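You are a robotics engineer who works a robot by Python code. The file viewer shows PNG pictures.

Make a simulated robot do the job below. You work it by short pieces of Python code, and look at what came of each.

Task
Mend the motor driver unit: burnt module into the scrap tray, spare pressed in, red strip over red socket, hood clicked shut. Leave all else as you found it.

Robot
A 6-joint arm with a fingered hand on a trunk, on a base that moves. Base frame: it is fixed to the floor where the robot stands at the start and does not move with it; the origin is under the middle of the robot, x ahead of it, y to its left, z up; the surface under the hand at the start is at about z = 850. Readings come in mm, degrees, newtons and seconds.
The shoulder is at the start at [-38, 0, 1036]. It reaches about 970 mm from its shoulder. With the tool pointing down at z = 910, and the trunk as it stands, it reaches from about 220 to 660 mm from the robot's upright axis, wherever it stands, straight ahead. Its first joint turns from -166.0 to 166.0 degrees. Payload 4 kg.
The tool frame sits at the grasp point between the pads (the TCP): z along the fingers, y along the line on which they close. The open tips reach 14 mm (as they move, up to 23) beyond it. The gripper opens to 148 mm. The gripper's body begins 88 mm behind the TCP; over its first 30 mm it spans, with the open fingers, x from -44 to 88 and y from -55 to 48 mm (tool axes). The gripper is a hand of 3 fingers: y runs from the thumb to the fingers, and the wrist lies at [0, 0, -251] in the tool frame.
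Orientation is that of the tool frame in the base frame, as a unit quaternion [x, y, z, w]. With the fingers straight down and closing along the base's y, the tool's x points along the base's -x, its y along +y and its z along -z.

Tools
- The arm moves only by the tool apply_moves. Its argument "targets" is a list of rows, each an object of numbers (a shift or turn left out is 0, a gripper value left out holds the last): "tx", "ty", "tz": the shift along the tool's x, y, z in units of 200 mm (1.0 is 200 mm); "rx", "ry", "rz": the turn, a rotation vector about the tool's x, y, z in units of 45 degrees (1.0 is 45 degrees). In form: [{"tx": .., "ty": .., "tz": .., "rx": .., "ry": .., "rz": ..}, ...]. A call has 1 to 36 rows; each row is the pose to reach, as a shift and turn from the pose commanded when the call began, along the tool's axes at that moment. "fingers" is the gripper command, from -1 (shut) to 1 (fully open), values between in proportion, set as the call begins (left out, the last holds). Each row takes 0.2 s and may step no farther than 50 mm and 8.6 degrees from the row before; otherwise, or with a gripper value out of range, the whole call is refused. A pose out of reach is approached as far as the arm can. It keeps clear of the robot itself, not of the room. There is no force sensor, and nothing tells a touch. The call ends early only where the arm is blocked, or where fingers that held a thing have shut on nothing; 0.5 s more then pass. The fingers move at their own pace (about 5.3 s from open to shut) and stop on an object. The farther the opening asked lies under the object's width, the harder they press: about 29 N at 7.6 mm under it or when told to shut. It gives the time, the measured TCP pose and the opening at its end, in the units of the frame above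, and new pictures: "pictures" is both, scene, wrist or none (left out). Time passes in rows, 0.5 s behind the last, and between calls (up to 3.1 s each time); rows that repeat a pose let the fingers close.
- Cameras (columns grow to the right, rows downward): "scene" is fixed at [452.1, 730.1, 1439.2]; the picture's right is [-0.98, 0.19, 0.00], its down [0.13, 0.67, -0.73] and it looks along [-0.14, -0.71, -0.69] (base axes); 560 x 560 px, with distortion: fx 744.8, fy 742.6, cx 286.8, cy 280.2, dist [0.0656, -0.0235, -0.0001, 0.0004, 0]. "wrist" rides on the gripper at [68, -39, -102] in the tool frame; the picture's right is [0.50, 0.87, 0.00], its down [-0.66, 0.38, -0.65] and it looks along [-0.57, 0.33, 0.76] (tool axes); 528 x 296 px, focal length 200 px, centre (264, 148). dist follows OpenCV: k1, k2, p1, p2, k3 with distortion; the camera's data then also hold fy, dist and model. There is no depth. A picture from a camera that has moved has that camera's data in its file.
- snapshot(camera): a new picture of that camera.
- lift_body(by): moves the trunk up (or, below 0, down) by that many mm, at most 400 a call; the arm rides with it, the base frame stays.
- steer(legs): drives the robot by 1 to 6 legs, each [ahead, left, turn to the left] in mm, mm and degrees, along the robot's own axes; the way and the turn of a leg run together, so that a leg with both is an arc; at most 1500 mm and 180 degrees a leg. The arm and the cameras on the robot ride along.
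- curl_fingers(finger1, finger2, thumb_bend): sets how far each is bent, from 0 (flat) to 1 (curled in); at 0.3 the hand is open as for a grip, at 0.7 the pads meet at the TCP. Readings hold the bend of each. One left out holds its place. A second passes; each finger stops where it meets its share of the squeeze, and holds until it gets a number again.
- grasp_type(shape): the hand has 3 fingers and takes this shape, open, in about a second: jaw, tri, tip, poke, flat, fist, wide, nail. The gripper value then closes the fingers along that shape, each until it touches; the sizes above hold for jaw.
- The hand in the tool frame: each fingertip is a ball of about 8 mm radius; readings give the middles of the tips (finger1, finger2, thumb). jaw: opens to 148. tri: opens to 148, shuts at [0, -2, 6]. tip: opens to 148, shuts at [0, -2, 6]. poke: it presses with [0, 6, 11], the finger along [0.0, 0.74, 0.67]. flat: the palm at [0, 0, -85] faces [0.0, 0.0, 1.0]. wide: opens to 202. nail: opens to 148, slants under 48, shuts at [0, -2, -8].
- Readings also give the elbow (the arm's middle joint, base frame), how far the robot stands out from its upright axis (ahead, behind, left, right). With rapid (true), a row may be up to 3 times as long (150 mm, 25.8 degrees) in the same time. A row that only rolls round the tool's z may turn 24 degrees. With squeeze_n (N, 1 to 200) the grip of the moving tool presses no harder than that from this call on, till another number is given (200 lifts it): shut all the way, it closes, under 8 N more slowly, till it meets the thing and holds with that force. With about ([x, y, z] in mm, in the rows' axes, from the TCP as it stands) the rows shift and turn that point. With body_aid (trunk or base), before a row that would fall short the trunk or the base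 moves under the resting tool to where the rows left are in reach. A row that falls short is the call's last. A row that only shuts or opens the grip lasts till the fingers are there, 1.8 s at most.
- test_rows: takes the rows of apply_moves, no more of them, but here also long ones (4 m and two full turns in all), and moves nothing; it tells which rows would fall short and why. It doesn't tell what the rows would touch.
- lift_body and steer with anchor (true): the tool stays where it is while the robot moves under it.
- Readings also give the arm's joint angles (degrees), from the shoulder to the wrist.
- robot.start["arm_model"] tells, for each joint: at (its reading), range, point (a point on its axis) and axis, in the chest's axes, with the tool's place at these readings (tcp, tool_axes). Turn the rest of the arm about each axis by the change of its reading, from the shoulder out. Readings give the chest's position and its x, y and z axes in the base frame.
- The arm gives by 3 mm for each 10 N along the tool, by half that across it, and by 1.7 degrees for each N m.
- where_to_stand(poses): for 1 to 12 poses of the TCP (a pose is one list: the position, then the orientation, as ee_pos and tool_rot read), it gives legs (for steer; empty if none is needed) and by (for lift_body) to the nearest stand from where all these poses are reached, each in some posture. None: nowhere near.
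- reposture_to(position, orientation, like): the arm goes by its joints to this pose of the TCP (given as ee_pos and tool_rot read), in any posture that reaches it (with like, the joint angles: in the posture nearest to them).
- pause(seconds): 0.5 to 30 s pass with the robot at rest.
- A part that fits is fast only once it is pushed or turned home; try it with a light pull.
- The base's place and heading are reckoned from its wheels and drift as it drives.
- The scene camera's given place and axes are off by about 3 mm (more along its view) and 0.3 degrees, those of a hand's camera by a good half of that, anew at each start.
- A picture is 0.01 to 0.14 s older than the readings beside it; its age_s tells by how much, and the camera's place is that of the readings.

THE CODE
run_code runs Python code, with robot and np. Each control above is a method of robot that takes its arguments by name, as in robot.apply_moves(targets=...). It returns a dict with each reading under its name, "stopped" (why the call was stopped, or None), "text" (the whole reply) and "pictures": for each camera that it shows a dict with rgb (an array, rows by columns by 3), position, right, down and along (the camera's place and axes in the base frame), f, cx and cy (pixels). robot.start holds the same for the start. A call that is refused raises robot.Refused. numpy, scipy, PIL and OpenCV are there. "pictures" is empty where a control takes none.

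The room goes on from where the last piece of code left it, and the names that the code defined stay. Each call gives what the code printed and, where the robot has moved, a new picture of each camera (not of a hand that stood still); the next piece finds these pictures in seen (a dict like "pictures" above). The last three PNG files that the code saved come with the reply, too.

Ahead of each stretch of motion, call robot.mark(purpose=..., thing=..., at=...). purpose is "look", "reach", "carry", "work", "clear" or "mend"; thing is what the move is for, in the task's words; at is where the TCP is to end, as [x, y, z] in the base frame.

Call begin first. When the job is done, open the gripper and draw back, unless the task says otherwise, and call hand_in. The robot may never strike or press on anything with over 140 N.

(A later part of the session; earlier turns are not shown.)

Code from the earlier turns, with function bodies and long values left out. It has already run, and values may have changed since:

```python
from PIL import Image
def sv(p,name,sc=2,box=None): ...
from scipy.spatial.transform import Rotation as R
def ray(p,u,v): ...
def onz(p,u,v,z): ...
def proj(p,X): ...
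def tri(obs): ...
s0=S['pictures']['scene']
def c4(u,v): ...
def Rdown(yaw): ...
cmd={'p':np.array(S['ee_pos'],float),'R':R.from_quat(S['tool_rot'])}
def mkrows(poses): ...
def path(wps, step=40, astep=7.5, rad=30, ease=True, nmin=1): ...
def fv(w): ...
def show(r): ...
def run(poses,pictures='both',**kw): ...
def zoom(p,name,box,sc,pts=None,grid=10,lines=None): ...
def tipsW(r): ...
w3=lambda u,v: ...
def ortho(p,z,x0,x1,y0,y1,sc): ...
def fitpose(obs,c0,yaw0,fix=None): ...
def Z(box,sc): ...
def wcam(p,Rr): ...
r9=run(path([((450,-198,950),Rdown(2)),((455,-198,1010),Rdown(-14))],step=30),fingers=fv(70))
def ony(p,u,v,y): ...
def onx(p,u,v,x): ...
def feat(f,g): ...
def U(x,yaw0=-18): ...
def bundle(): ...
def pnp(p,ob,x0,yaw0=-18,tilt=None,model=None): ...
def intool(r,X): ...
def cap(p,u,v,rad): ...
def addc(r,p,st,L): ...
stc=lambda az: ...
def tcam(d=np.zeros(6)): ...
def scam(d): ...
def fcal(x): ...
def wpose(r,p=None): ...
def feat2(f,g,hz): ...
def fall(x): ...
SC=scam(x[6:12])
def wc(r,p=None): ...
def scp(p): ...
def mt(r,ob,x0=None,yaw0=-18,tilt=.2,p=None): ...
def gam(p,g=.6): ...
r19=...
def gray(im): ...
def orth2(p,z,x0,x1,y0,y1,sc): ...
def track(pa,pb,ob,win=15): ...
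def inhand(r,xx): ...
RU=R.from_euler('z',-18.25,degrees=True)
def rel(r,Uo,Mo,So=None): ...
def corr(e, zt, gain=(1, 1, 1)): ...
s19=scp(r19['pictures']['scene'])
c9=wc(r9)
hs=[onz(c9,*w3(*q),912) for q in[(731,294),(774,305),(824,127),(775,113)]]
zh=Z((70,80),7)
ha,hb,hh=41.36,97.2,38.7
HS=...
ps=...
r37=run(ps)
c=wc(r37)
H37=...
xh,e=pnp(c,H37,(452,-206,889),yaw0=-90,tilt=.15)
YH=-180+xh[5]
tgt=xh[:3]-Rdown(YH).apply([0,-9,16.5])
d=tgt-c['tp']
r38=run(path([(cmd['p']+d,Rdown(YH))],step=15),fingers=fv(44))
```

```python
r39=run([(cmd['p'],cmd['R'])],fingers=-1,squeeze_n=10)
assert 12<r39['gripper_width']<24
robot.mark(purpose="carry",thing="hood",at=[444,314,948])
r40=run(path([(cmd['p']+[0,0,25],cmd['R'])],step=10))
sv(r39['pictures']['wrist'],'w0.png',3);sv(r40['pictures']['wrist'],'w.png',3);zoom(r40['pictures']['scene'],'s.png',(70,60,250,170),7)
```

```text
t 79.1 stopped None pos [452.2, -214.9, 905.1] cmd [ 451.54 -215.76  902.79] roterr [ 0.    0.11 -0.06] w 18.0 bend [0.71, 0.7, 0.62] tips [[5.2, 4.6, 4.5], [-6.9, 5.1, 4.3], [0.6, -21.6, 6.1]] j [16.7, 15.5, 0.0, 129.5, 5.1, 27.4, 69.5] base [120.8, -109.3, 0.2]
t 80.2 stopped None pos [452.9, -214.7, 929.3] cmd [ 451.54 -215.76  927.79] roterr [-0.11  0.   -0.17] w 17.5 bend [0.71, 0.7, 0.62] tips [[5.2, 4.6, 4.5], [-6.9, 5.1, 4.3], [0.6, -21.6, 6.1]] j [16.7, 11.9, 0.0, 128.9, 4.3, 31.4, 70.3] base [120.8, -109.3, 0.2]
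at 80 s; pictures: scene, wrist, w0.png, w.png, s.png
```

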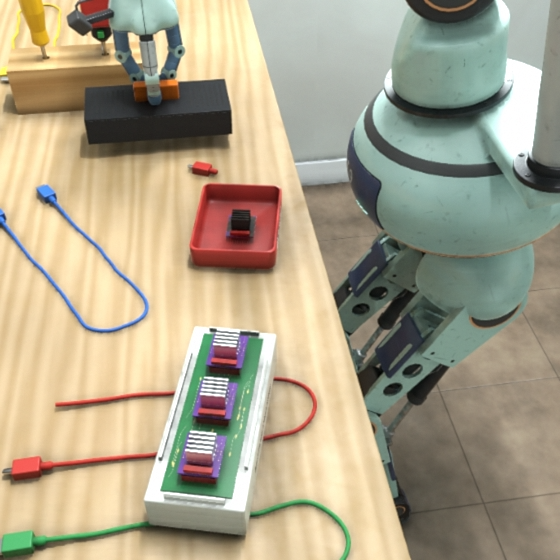

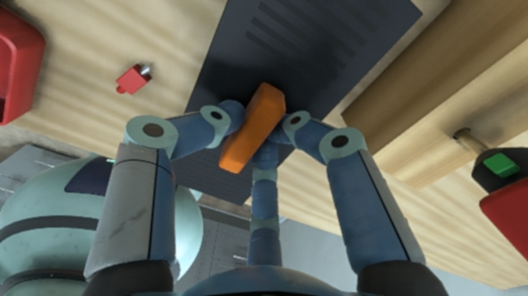

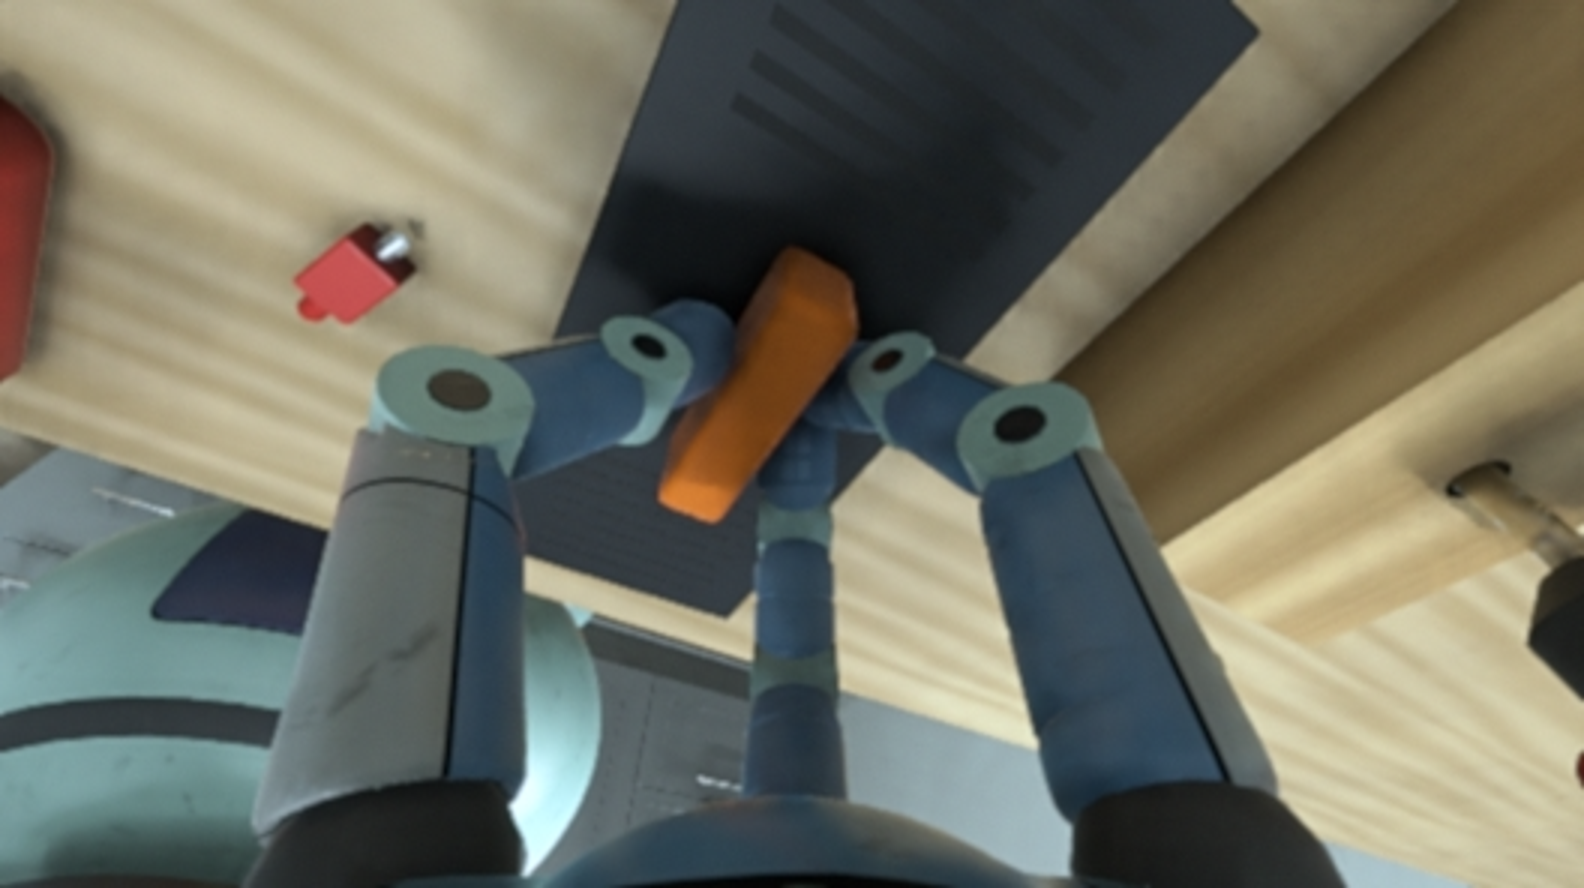

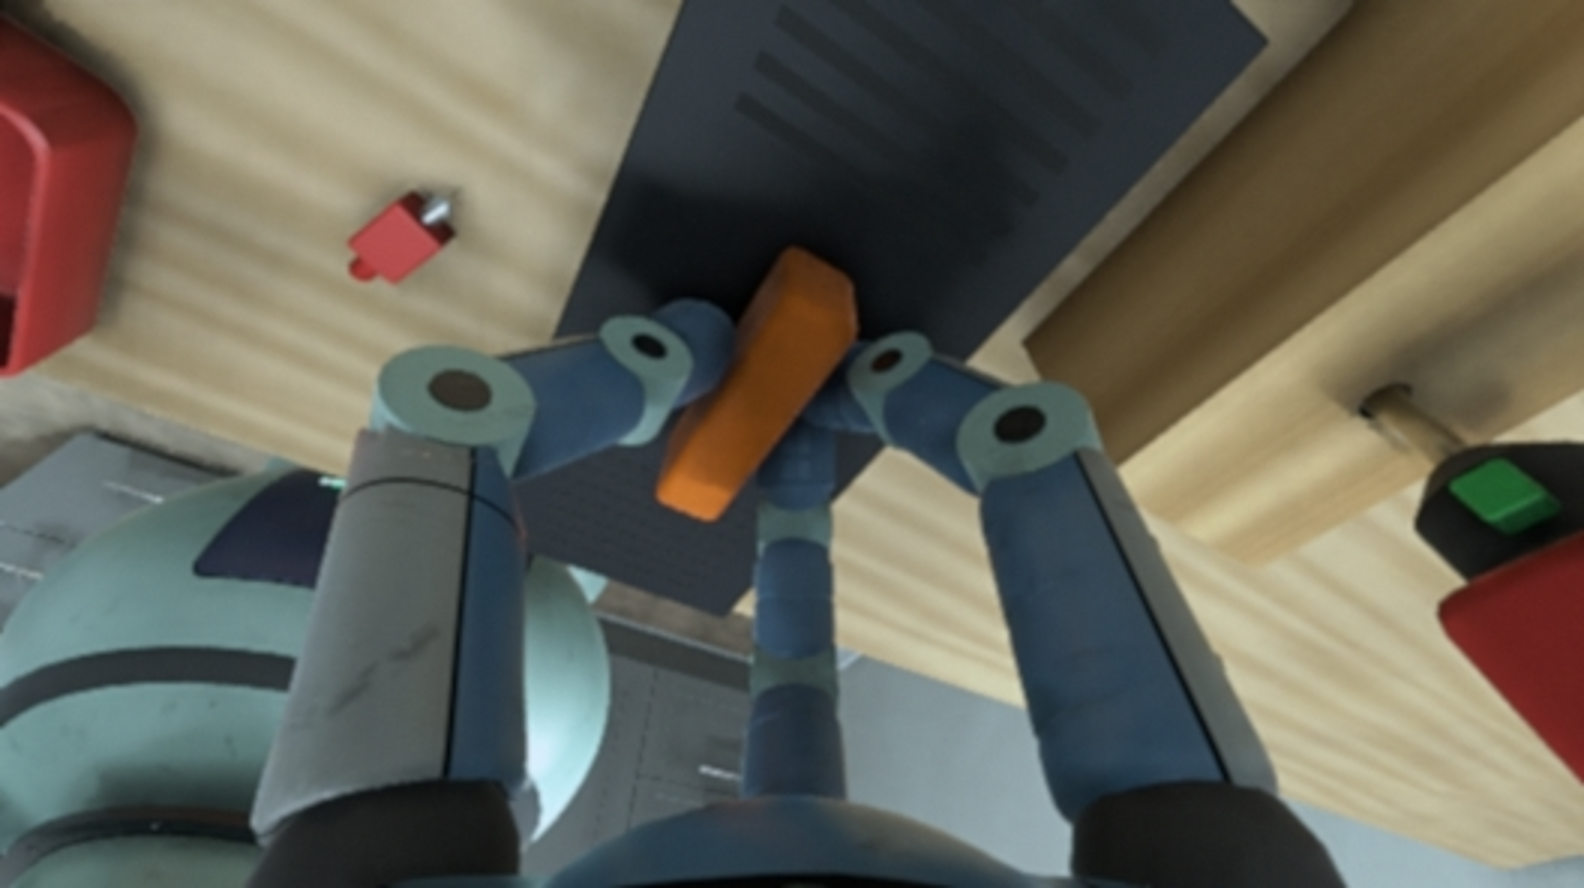

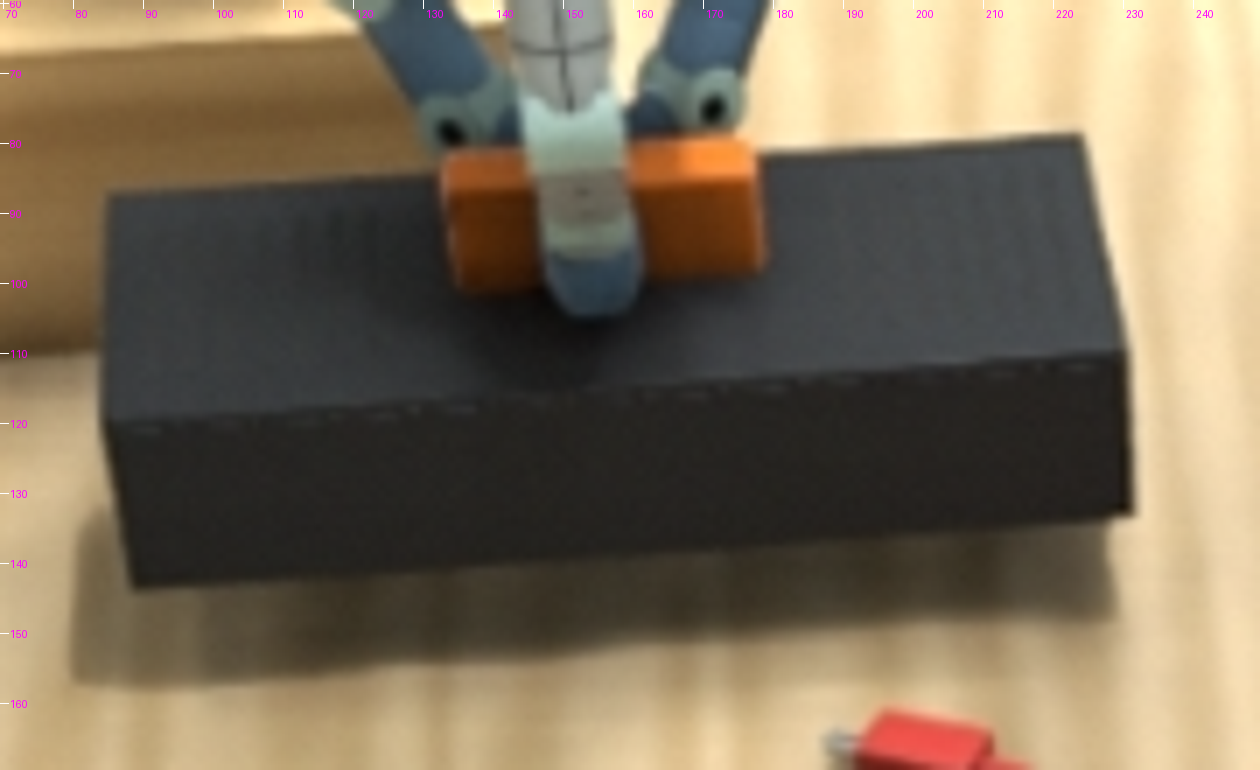

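```python
zh=Z((70,60),7);c=wc(r40)
HW=[((ha,-hb,0),w3(724,617)),((ha,hb,0),w3(1269,43))]
ob=[(SC,m,uv) for m,uv in[((ha,hb,0),zh(107,194)),((-ha,hb,0),zh(102,425)),((-ha,-hb,0),zh(1128,353)),((ha,-hb,0),zh(1083,132)),((-ha,hb,-hh),zh(132,592)),((-ha,-hb,-hh),zh(1135,517))]]+[(c,m,uv) for m,uv in HW]
xh,e=fitpose(ob,(451,-206,913),-90);print(xh,e)
cc,Rr=U(xh,-90);hp=c['tR'].inv().apply(cc-c['tp']);hR=c['tR'].inv()*Rr;print(hp)
Rt=RU*hR.inv();pt=np.array([434.6,316.6,929.7])-Rt.apply(hp);print(pt,np.degrees((Rt*Rdown(-108.25).inv()).as_rotvec()))
assert np.degrees((Rt*Rdown(-108.25).inv()).magnitude())<5
ps=path([((452,-205,975),cmd['R']),((470,60,1003),Rdown(-135)),(pt+[0,0,56],Rt),(pt+[0,0,13],Rt)],step=34,astep=6,rad=25)
print(np.array([p for p,_ in ps]))
r41=run(ps)
sv(r41['pictures']['wrist'],'w.png',3);zoom(gam(r41['pictures']['scene'],.8),'s.png',(120,280,300,545),6)
```

```text
[ 448.92 -206.33  912.26    0.83   -1.8    -1.49] 0.5179586732774908
[-3.29 -8.69 16.55]
[444.42 317.2  945.93] [-0.18  1.9   0.82]
[[ 451.71 -211.82  945.06]
 [ 452.42 -199.28  970.43]
 [ 454.46 -168.81  978.82]
 [ 456.63 -136.86  982.2 ]
 [ 458.8  -104.91  985.58]
 [ 460.97  -72.97  988.95]
 [ 463.14  -41.02  992.33]
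 [ 465.31   -9.08  995.7 ]
 [ 467.48   22.87  999.08]
 [ 468.99   54.88 1002.02]
 [ 467.31   87.   1002.89]
 [ 464.13  119.04 1002.76]
 [ 460.94  151.08 1002.62]
 [ 457.75  183.12 1002.49]
 [ 454.57  215.16 1002.36]
 [ 451.38  247.19 1002.22]
 [ 448.19  279.23 1002.09]
 [ 445.1   310.27  997.11]
 [ 444.42  317.2   973.42]
 [ 444.42  317.2   958.93]]
t 84.7 stopped None pos [444.4, 318.2, 959.8] cmd [444.42 317.2  958.93] roterr [0.01 0.1  0.19] w 17.9 bend [0.71, 0.71, 0.62] tips [[5.2, 4.6, 4.5], [-6.9, 5.1, 4.3], [-0.1, -22.9, 6.2]] j [-51.4, 33.0, 0.0, 88.6, -6.1, 54.8, 72.1] base [120.8, -109.3, 0.2]
at 85 s; pictures: scene, wrist, w.png, s.png
```

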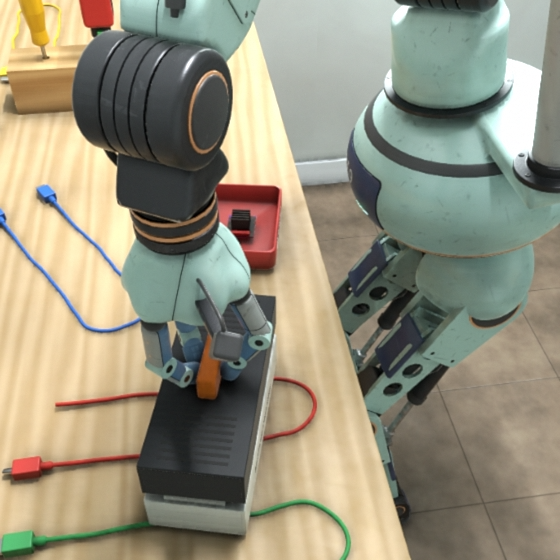

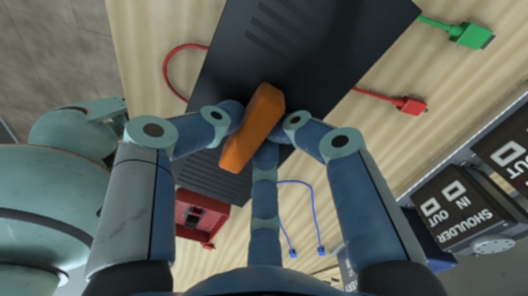

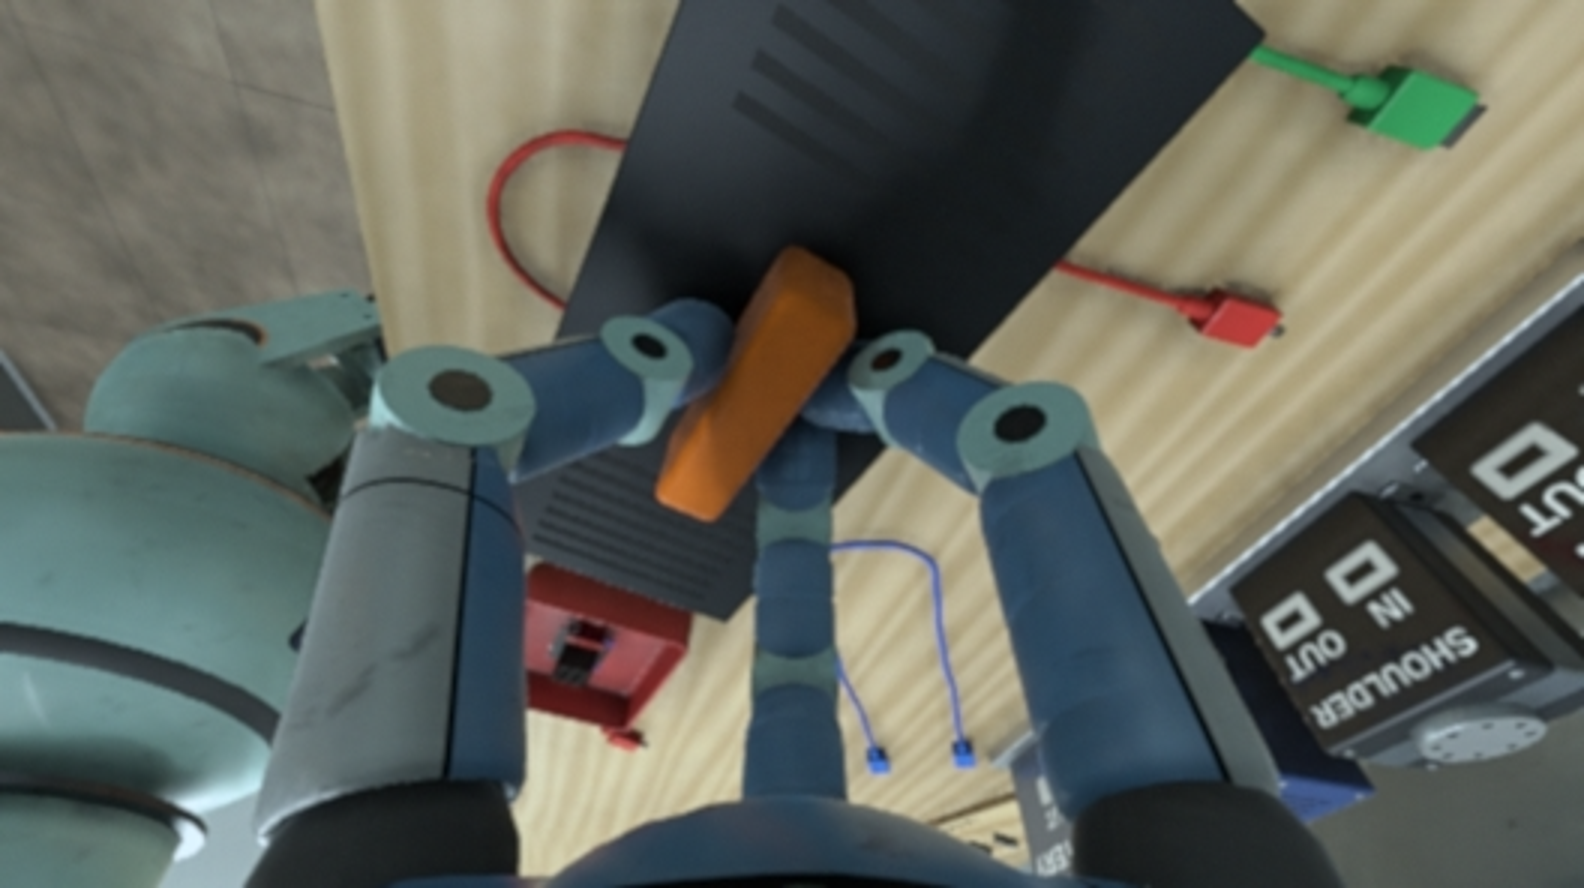

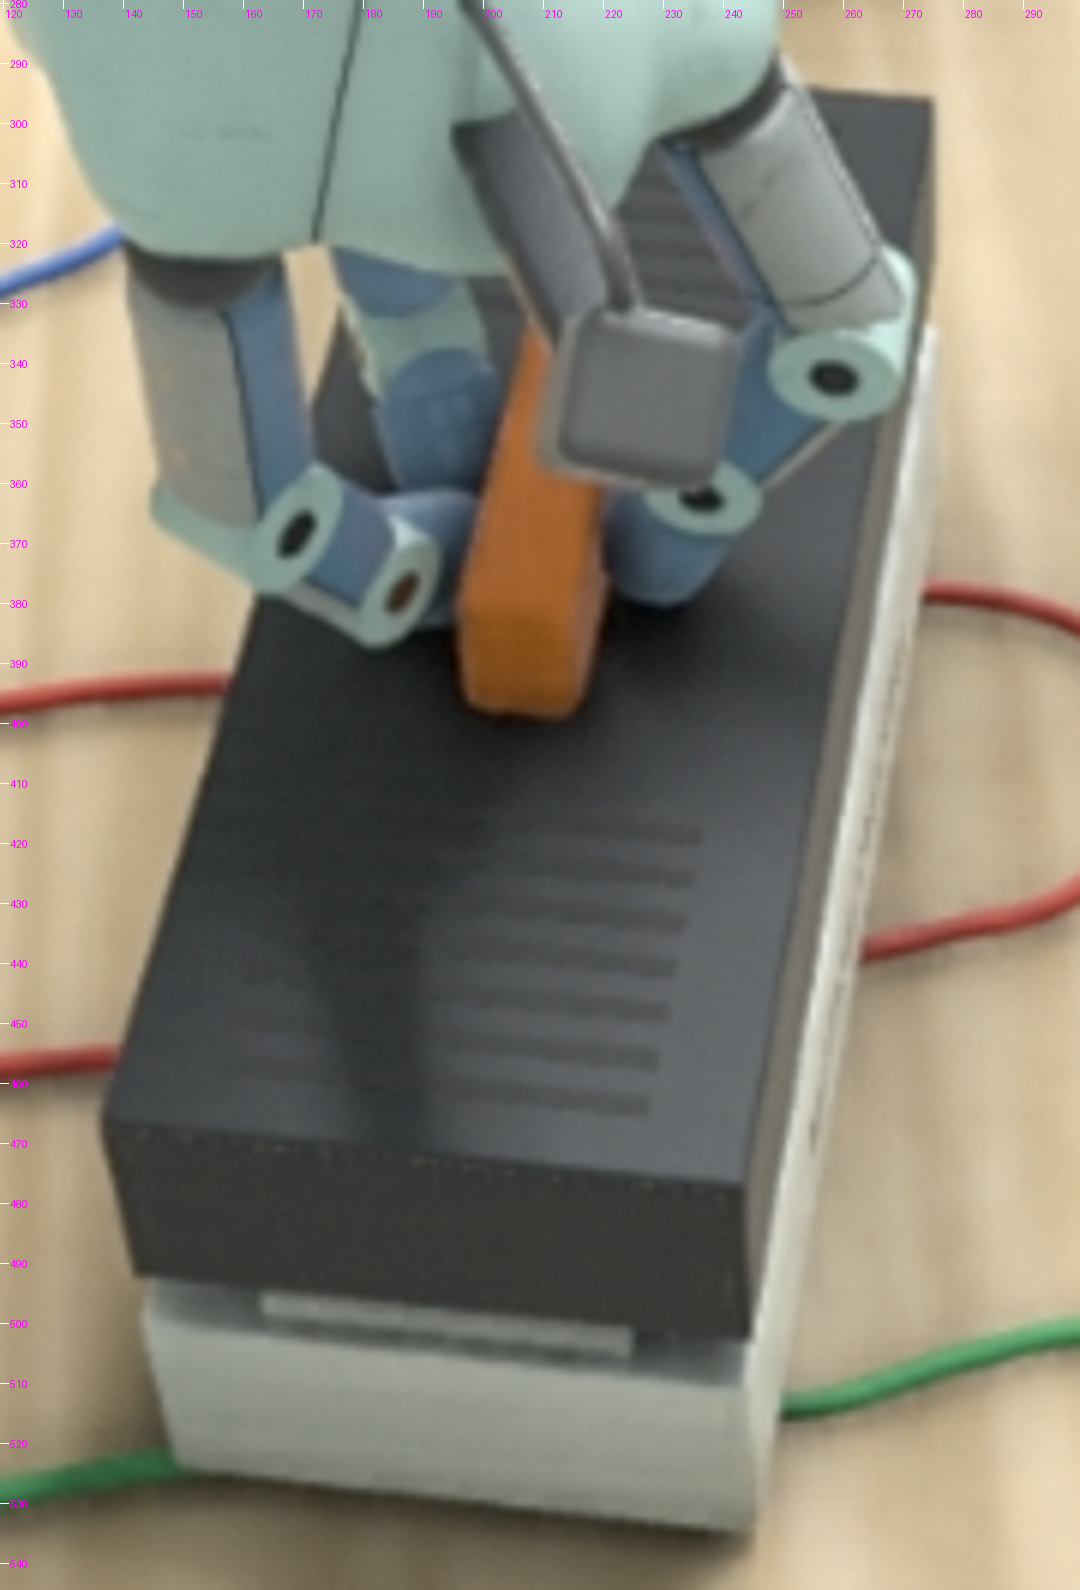

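```python
z41=Z((120,280),6)
H0=[((ha,hb,0),c4(110,775)),((-ha,hb,0),c4(531,822)),((-ha,-hb,0),c4(665,106)),((ha,-hb,0),c4(326,77)),((ha,hb,-hh),c4(135,882)),((-ha,hb,-hh),c4(536,925))]
x0h,e=pnp(SC,H0,(435,317,930));print('start',x0h,e)
H41=[((ha,hb,0),z41(100,1118)),((-ha,hb,0),z41(744,1185)),((-ha,-hb,0),z41(934,98)),((ha,hb,-hh),z41(134,1276)),((-ha,hb,-hh),z41(752,1342))]
x1h,e=pnp(SC,H41,(435,317,943));print('now',x1h,e)
c=wc(r41)
print(fitpose([(SC,*o) for o in H41]+[(c,(ha,-hb,0),w3(724,620)),(c,(ha,hb,0),w3(1267,36))],(435,317,943),-18))
print('by hand',c['tp']+c['tR'].apply(hp))
cc,Rr=U(x1h);box=lambda cc,Rr,z:[cc+Rr.apply(m) for m in[(ha,hb,z),(-ha,hb,z),(-ha,-hb,z),(ha,-hb,z),(ha,hb,z)]]
zoom(scp(r41['pictures']['scene']),'s.png',(120,280,300,545),5,lines=[box(cc,Rr,0),box(cc,Rr,-hh)])
```

```text
start [434.73 317.63 930.74   0.08  -0.03  -0.19] 0.19
now [434.49 319.23 945.4   -0.52  -0.8    0.41] 0.08
(array([434.44, 317.87, 943.5 ,  -0.59,  -0.48,   0.2 ]), np.float64(0.5552639536351194))
by hand [434.89 317.26 943.41]
at 85 s; pictures: s.png
```

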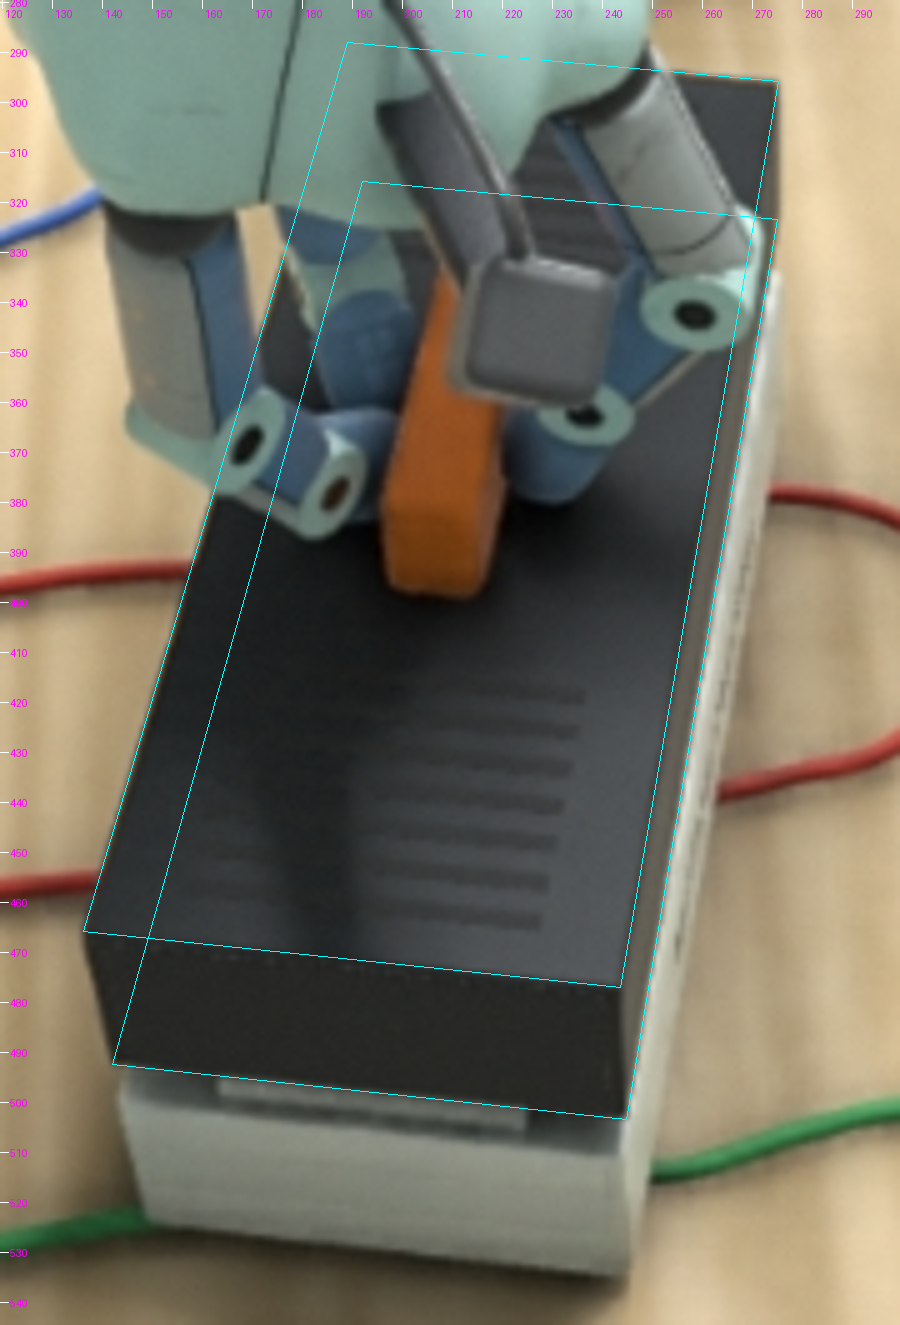

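```python
dR=RU*R.from_rotvec(np.radians([.55,.55,-.5]))*RU.inv();Rn=dR*cmd['R']
m=cmd['p']+cmd['R'].apply(hp)+[0.2,-0.9,0];pn=m-Rn.apply(hp)
robot.mark(purpose="work",thing="hood",at=[445,316,946])
r42=run([(pn+[0,0,z],Rn) for z in(-2,-5,-8,-10.5,-13,-14.5)])
zoom(gam(r42['pictures']['scene'],.8),'s.png',(120,280,300,545),6)
```

```text
t 86.0 stopped None pos [444.8, 318.9, 946.3] cmd [444.72 316.01 944.38] roterr [-0.01 -0.03  0.01] w 17.9 bend [0.71, 0.71, 0.62] tips [[5.1, 4.3, 4.6], [-7.0, 5.6, 3.5], [-0.1, -22.9, 6.2]] j [-50.8, 33.8, 0.0, 89.5, -5.4, 52.7, 71.7] base [120.8, -109.3, 0.2]
at 86 s; pictures: scene, wrist, s.png
```

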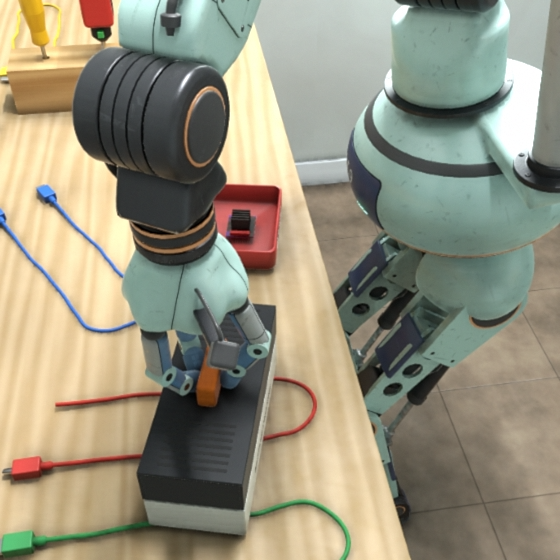

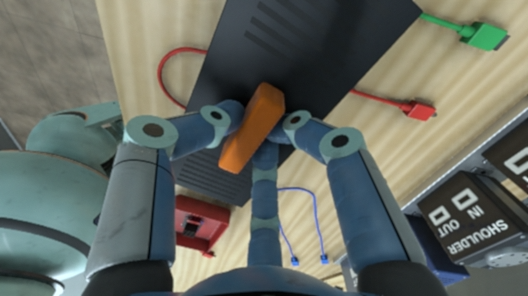

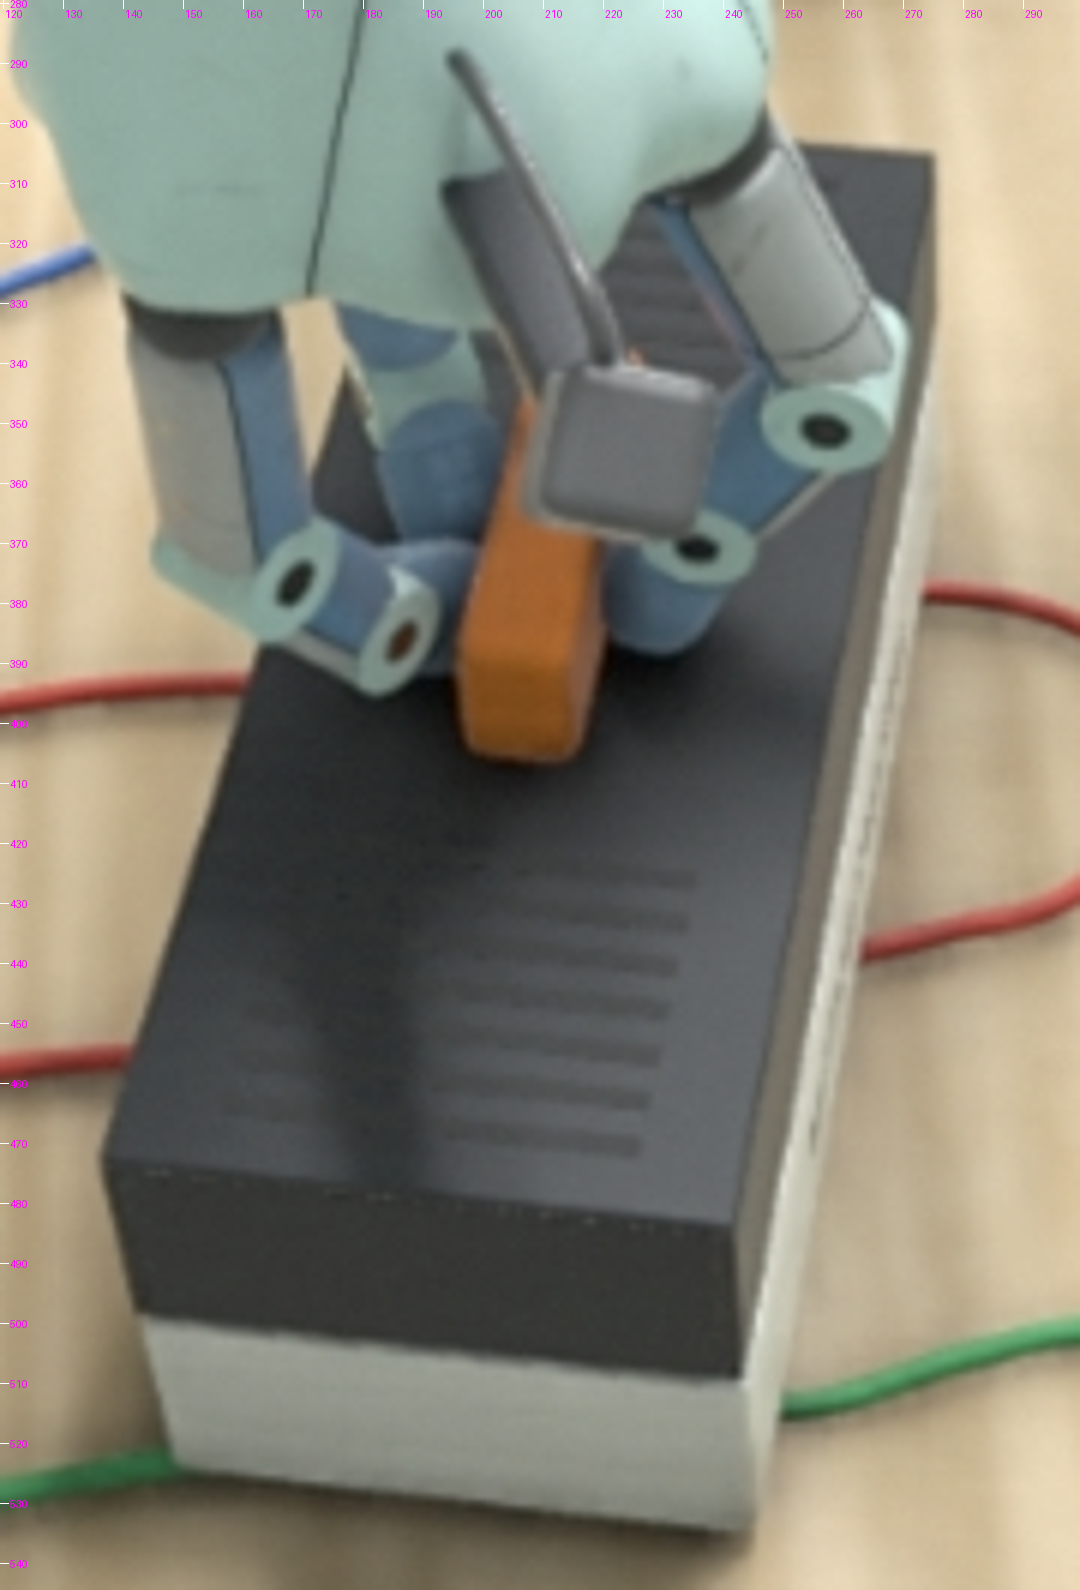

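```python
p0=cmd['p']+[-.3,0,0]
r43=run([(p0+[0,0,z],cmd['R']) for z in(-1,-3,-5,-7,-9)],fingers=-1,squeeze_n=20)
def cmpc(pics,name):
    o=Image.new('RGB',(3*400,len(pics)*500))
    for j,p in enumerate(pics):
        for i,b_ in enumerate([(125,462,165,512),(222,472,262,522),(250,295,290,345)]):
            o.paste(Image.fromarray(p['rgb']).crop(b_).resize((400,500),Image.BICUBIC),(400*i,500*j))
    o.save(name)
cmpc([s0,r42['pictures']['scene'],r43['pictures']['scene']],'s.png')
```

```text
t 87.3 stopped None pos [445.2, 317.1, 944.4] cmd [444.42 316.01 935.38] roterr [ 0.39 -0.17  0.25] w 19.2 bend [0.71, 0.71, 0.62] tips [[5.3, 4.5, 4.4], [-6.1, 4.6, 2.7], [0.9, -21.9, 4.7]] j [-50.7, 33.9, 0.0, 89.8, -5.2, 52.0, 71.4] base [120.8, -109.3, 0.2]
at 87 s; pictures: scene, wrist, s.png
```

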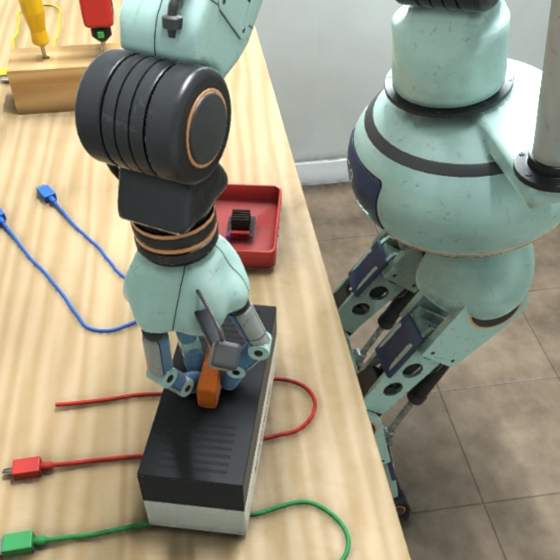

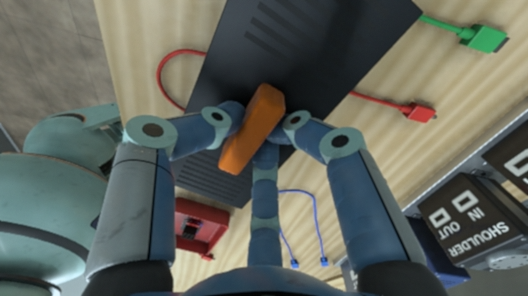

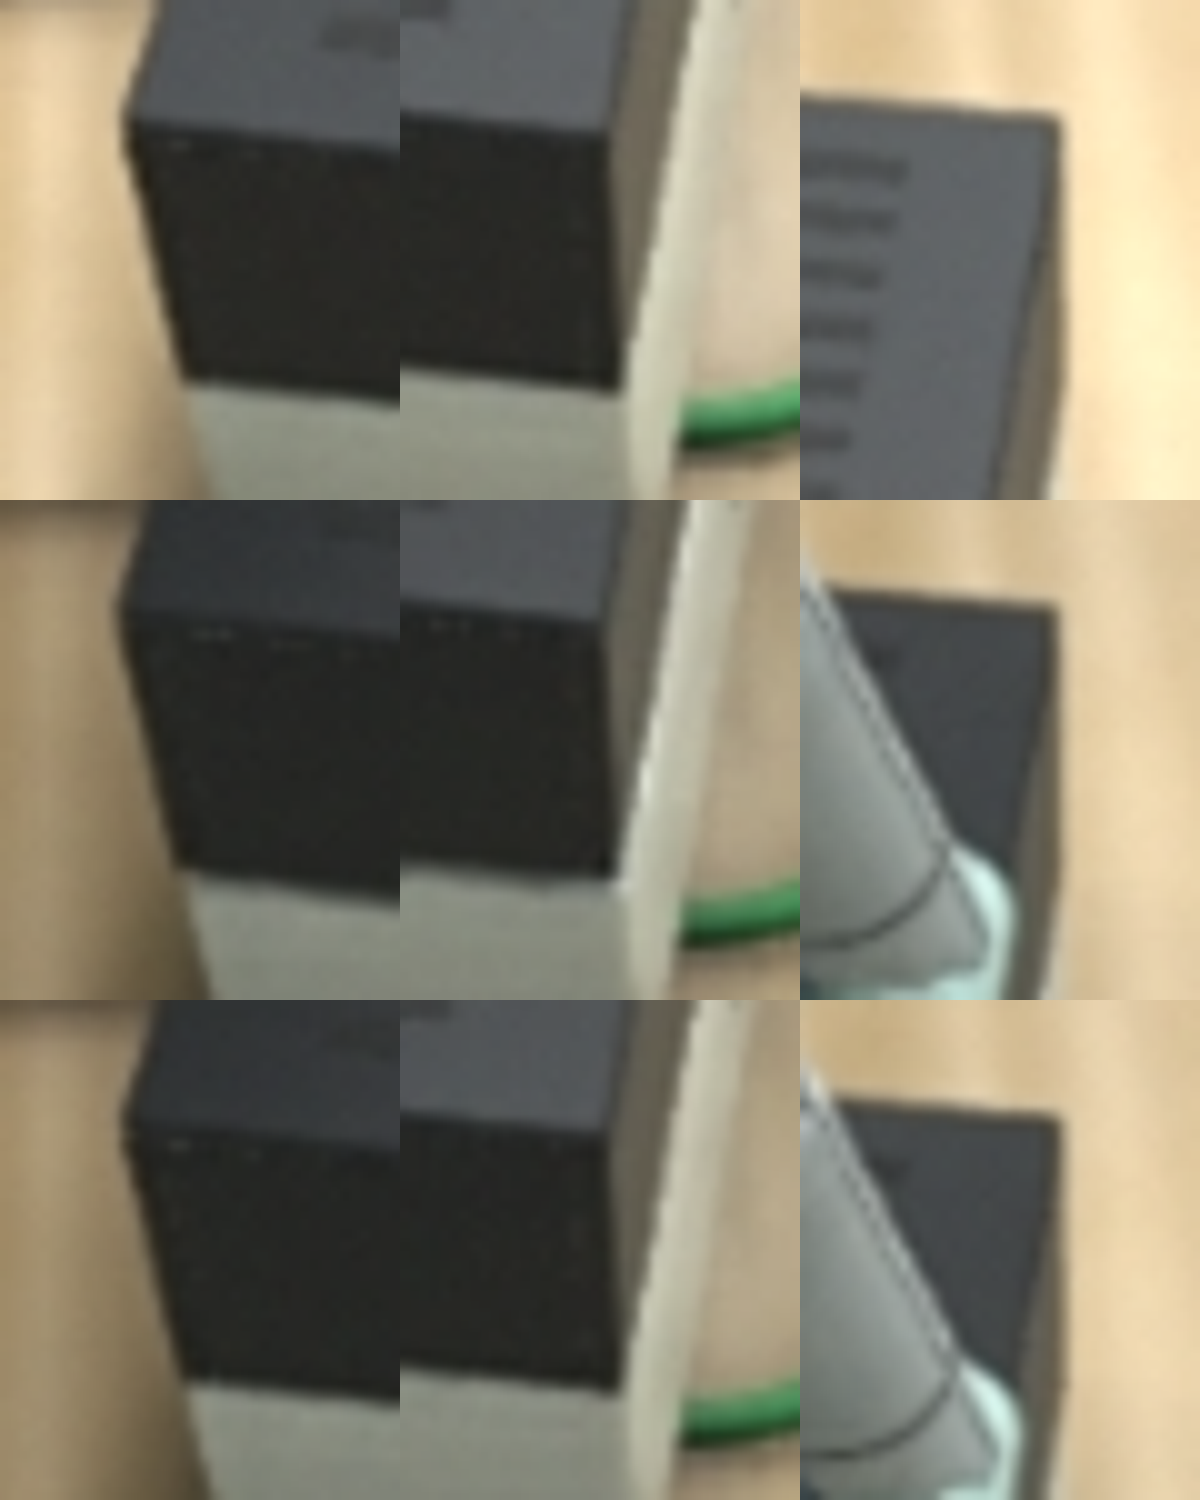

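```python
p0=cmd['p'].copy()
r44=run([(np.r_[p0[:2],z],cmd['R']) for z in(939,942.5,945,946.5)])
cmpc([s0,r44['pictures']['scene']],'s.png')
```

```text
t 88.3 stopped None pos [444.4, 317.4, 944.3] cmd [444.42 316.01 946.5 ] roterr [-0.25 -0.07  0.27] w 18.3 bend [0.71, 0.71, 0.62] tips [[5.3, 4.5, 4.4], [-6.1, 4.6, 2.7], [0.9, -21.9, 4.7]] j [-50.8, 33.8, 0.0, 89.6, -5.3, 52.7, 71.6] base [120.8, -109.3, 0.2]
at 88 s; pictures: scene, wrist, s.png
```

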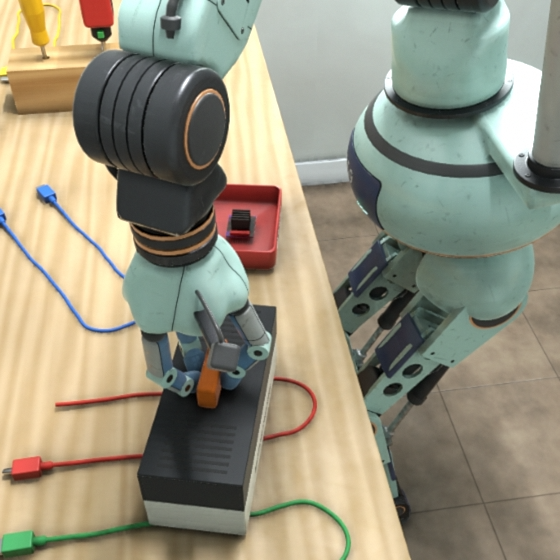

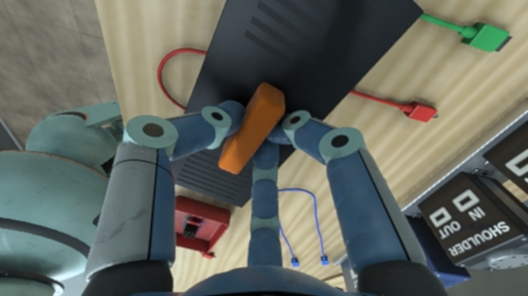

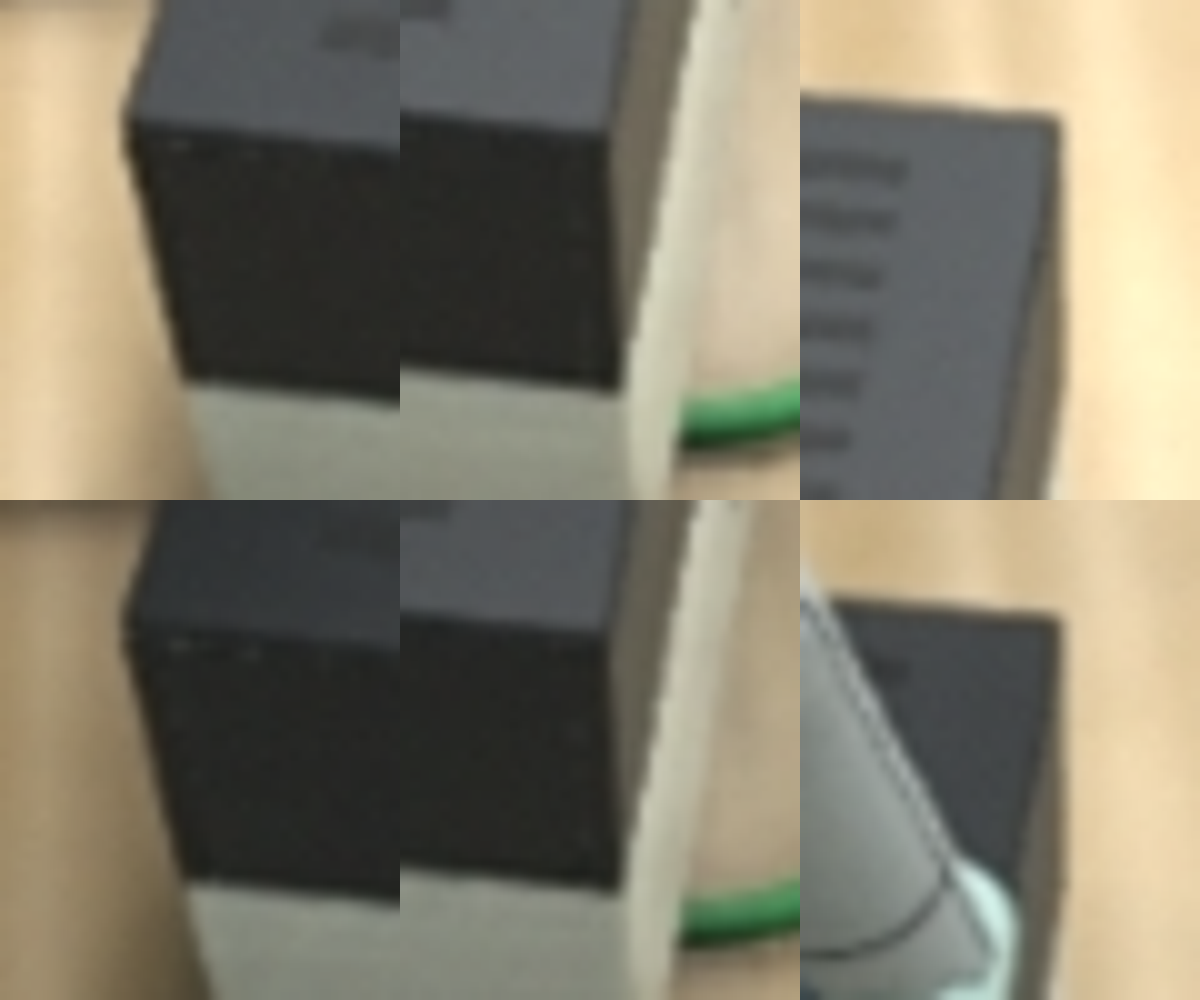

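```python
robot.mark(purpose="clear",thing="hood",at=[430,200,1070])
p0=cmd['p'].copy()
r45=run([(np.r_[p0[:2],945],cmd['R'])]*4,fingers=fv(56),pictures='none')
r46=run(path([(np.r_[p0[:2],1030],cmd['R']),((430,200,1070),Rdown(-112))],step=32,rad=40),fingers=1,squeeze_n=200)
sv(r46['pictures']['scene'],'s.png',2);sv(r46['pictures']['wrist'],'w.png',3);cmpc([s0,r46['pictures']['scene']],'c.png')
```

```text
t 89.6 stopped None pos [445.3, 315.1, 946.2] cmd [444.42 316.01 945.  ] roterr [-0.19 -0.16  0.11] w 60.4 bend [0.5, 0.56, 0.55] tips [[38.9, 23.2, 4.6], [-29.7, 16.6, 5.6], [0.2, -37.2, 5.9]] j [-50.7, 33.7, 0.0, 89.9, -5.5, 52.5, 71.7] base [120.8, -109.3, 0.2]
t 91.8 stopped None pos [430.5, 202.6, 1071.3] cmd [ 430.  200. 1070.] roterr [-0.06  0.1   0.14] w 147.3 bend [0.3, 0.3, 0.3] tips [[71.2, 40.6, 6.0], [-71.2, 40.9, 6.2], [0.1, -82.0, 5.8]] j [-45.7, 10.7, 0.0, 103.8, -6.7, 60.1, 70.5] base [120.8, -109.3, 0.2]
at 92 s; pictures: scene, wrist, s.png, w.png, c.png
```

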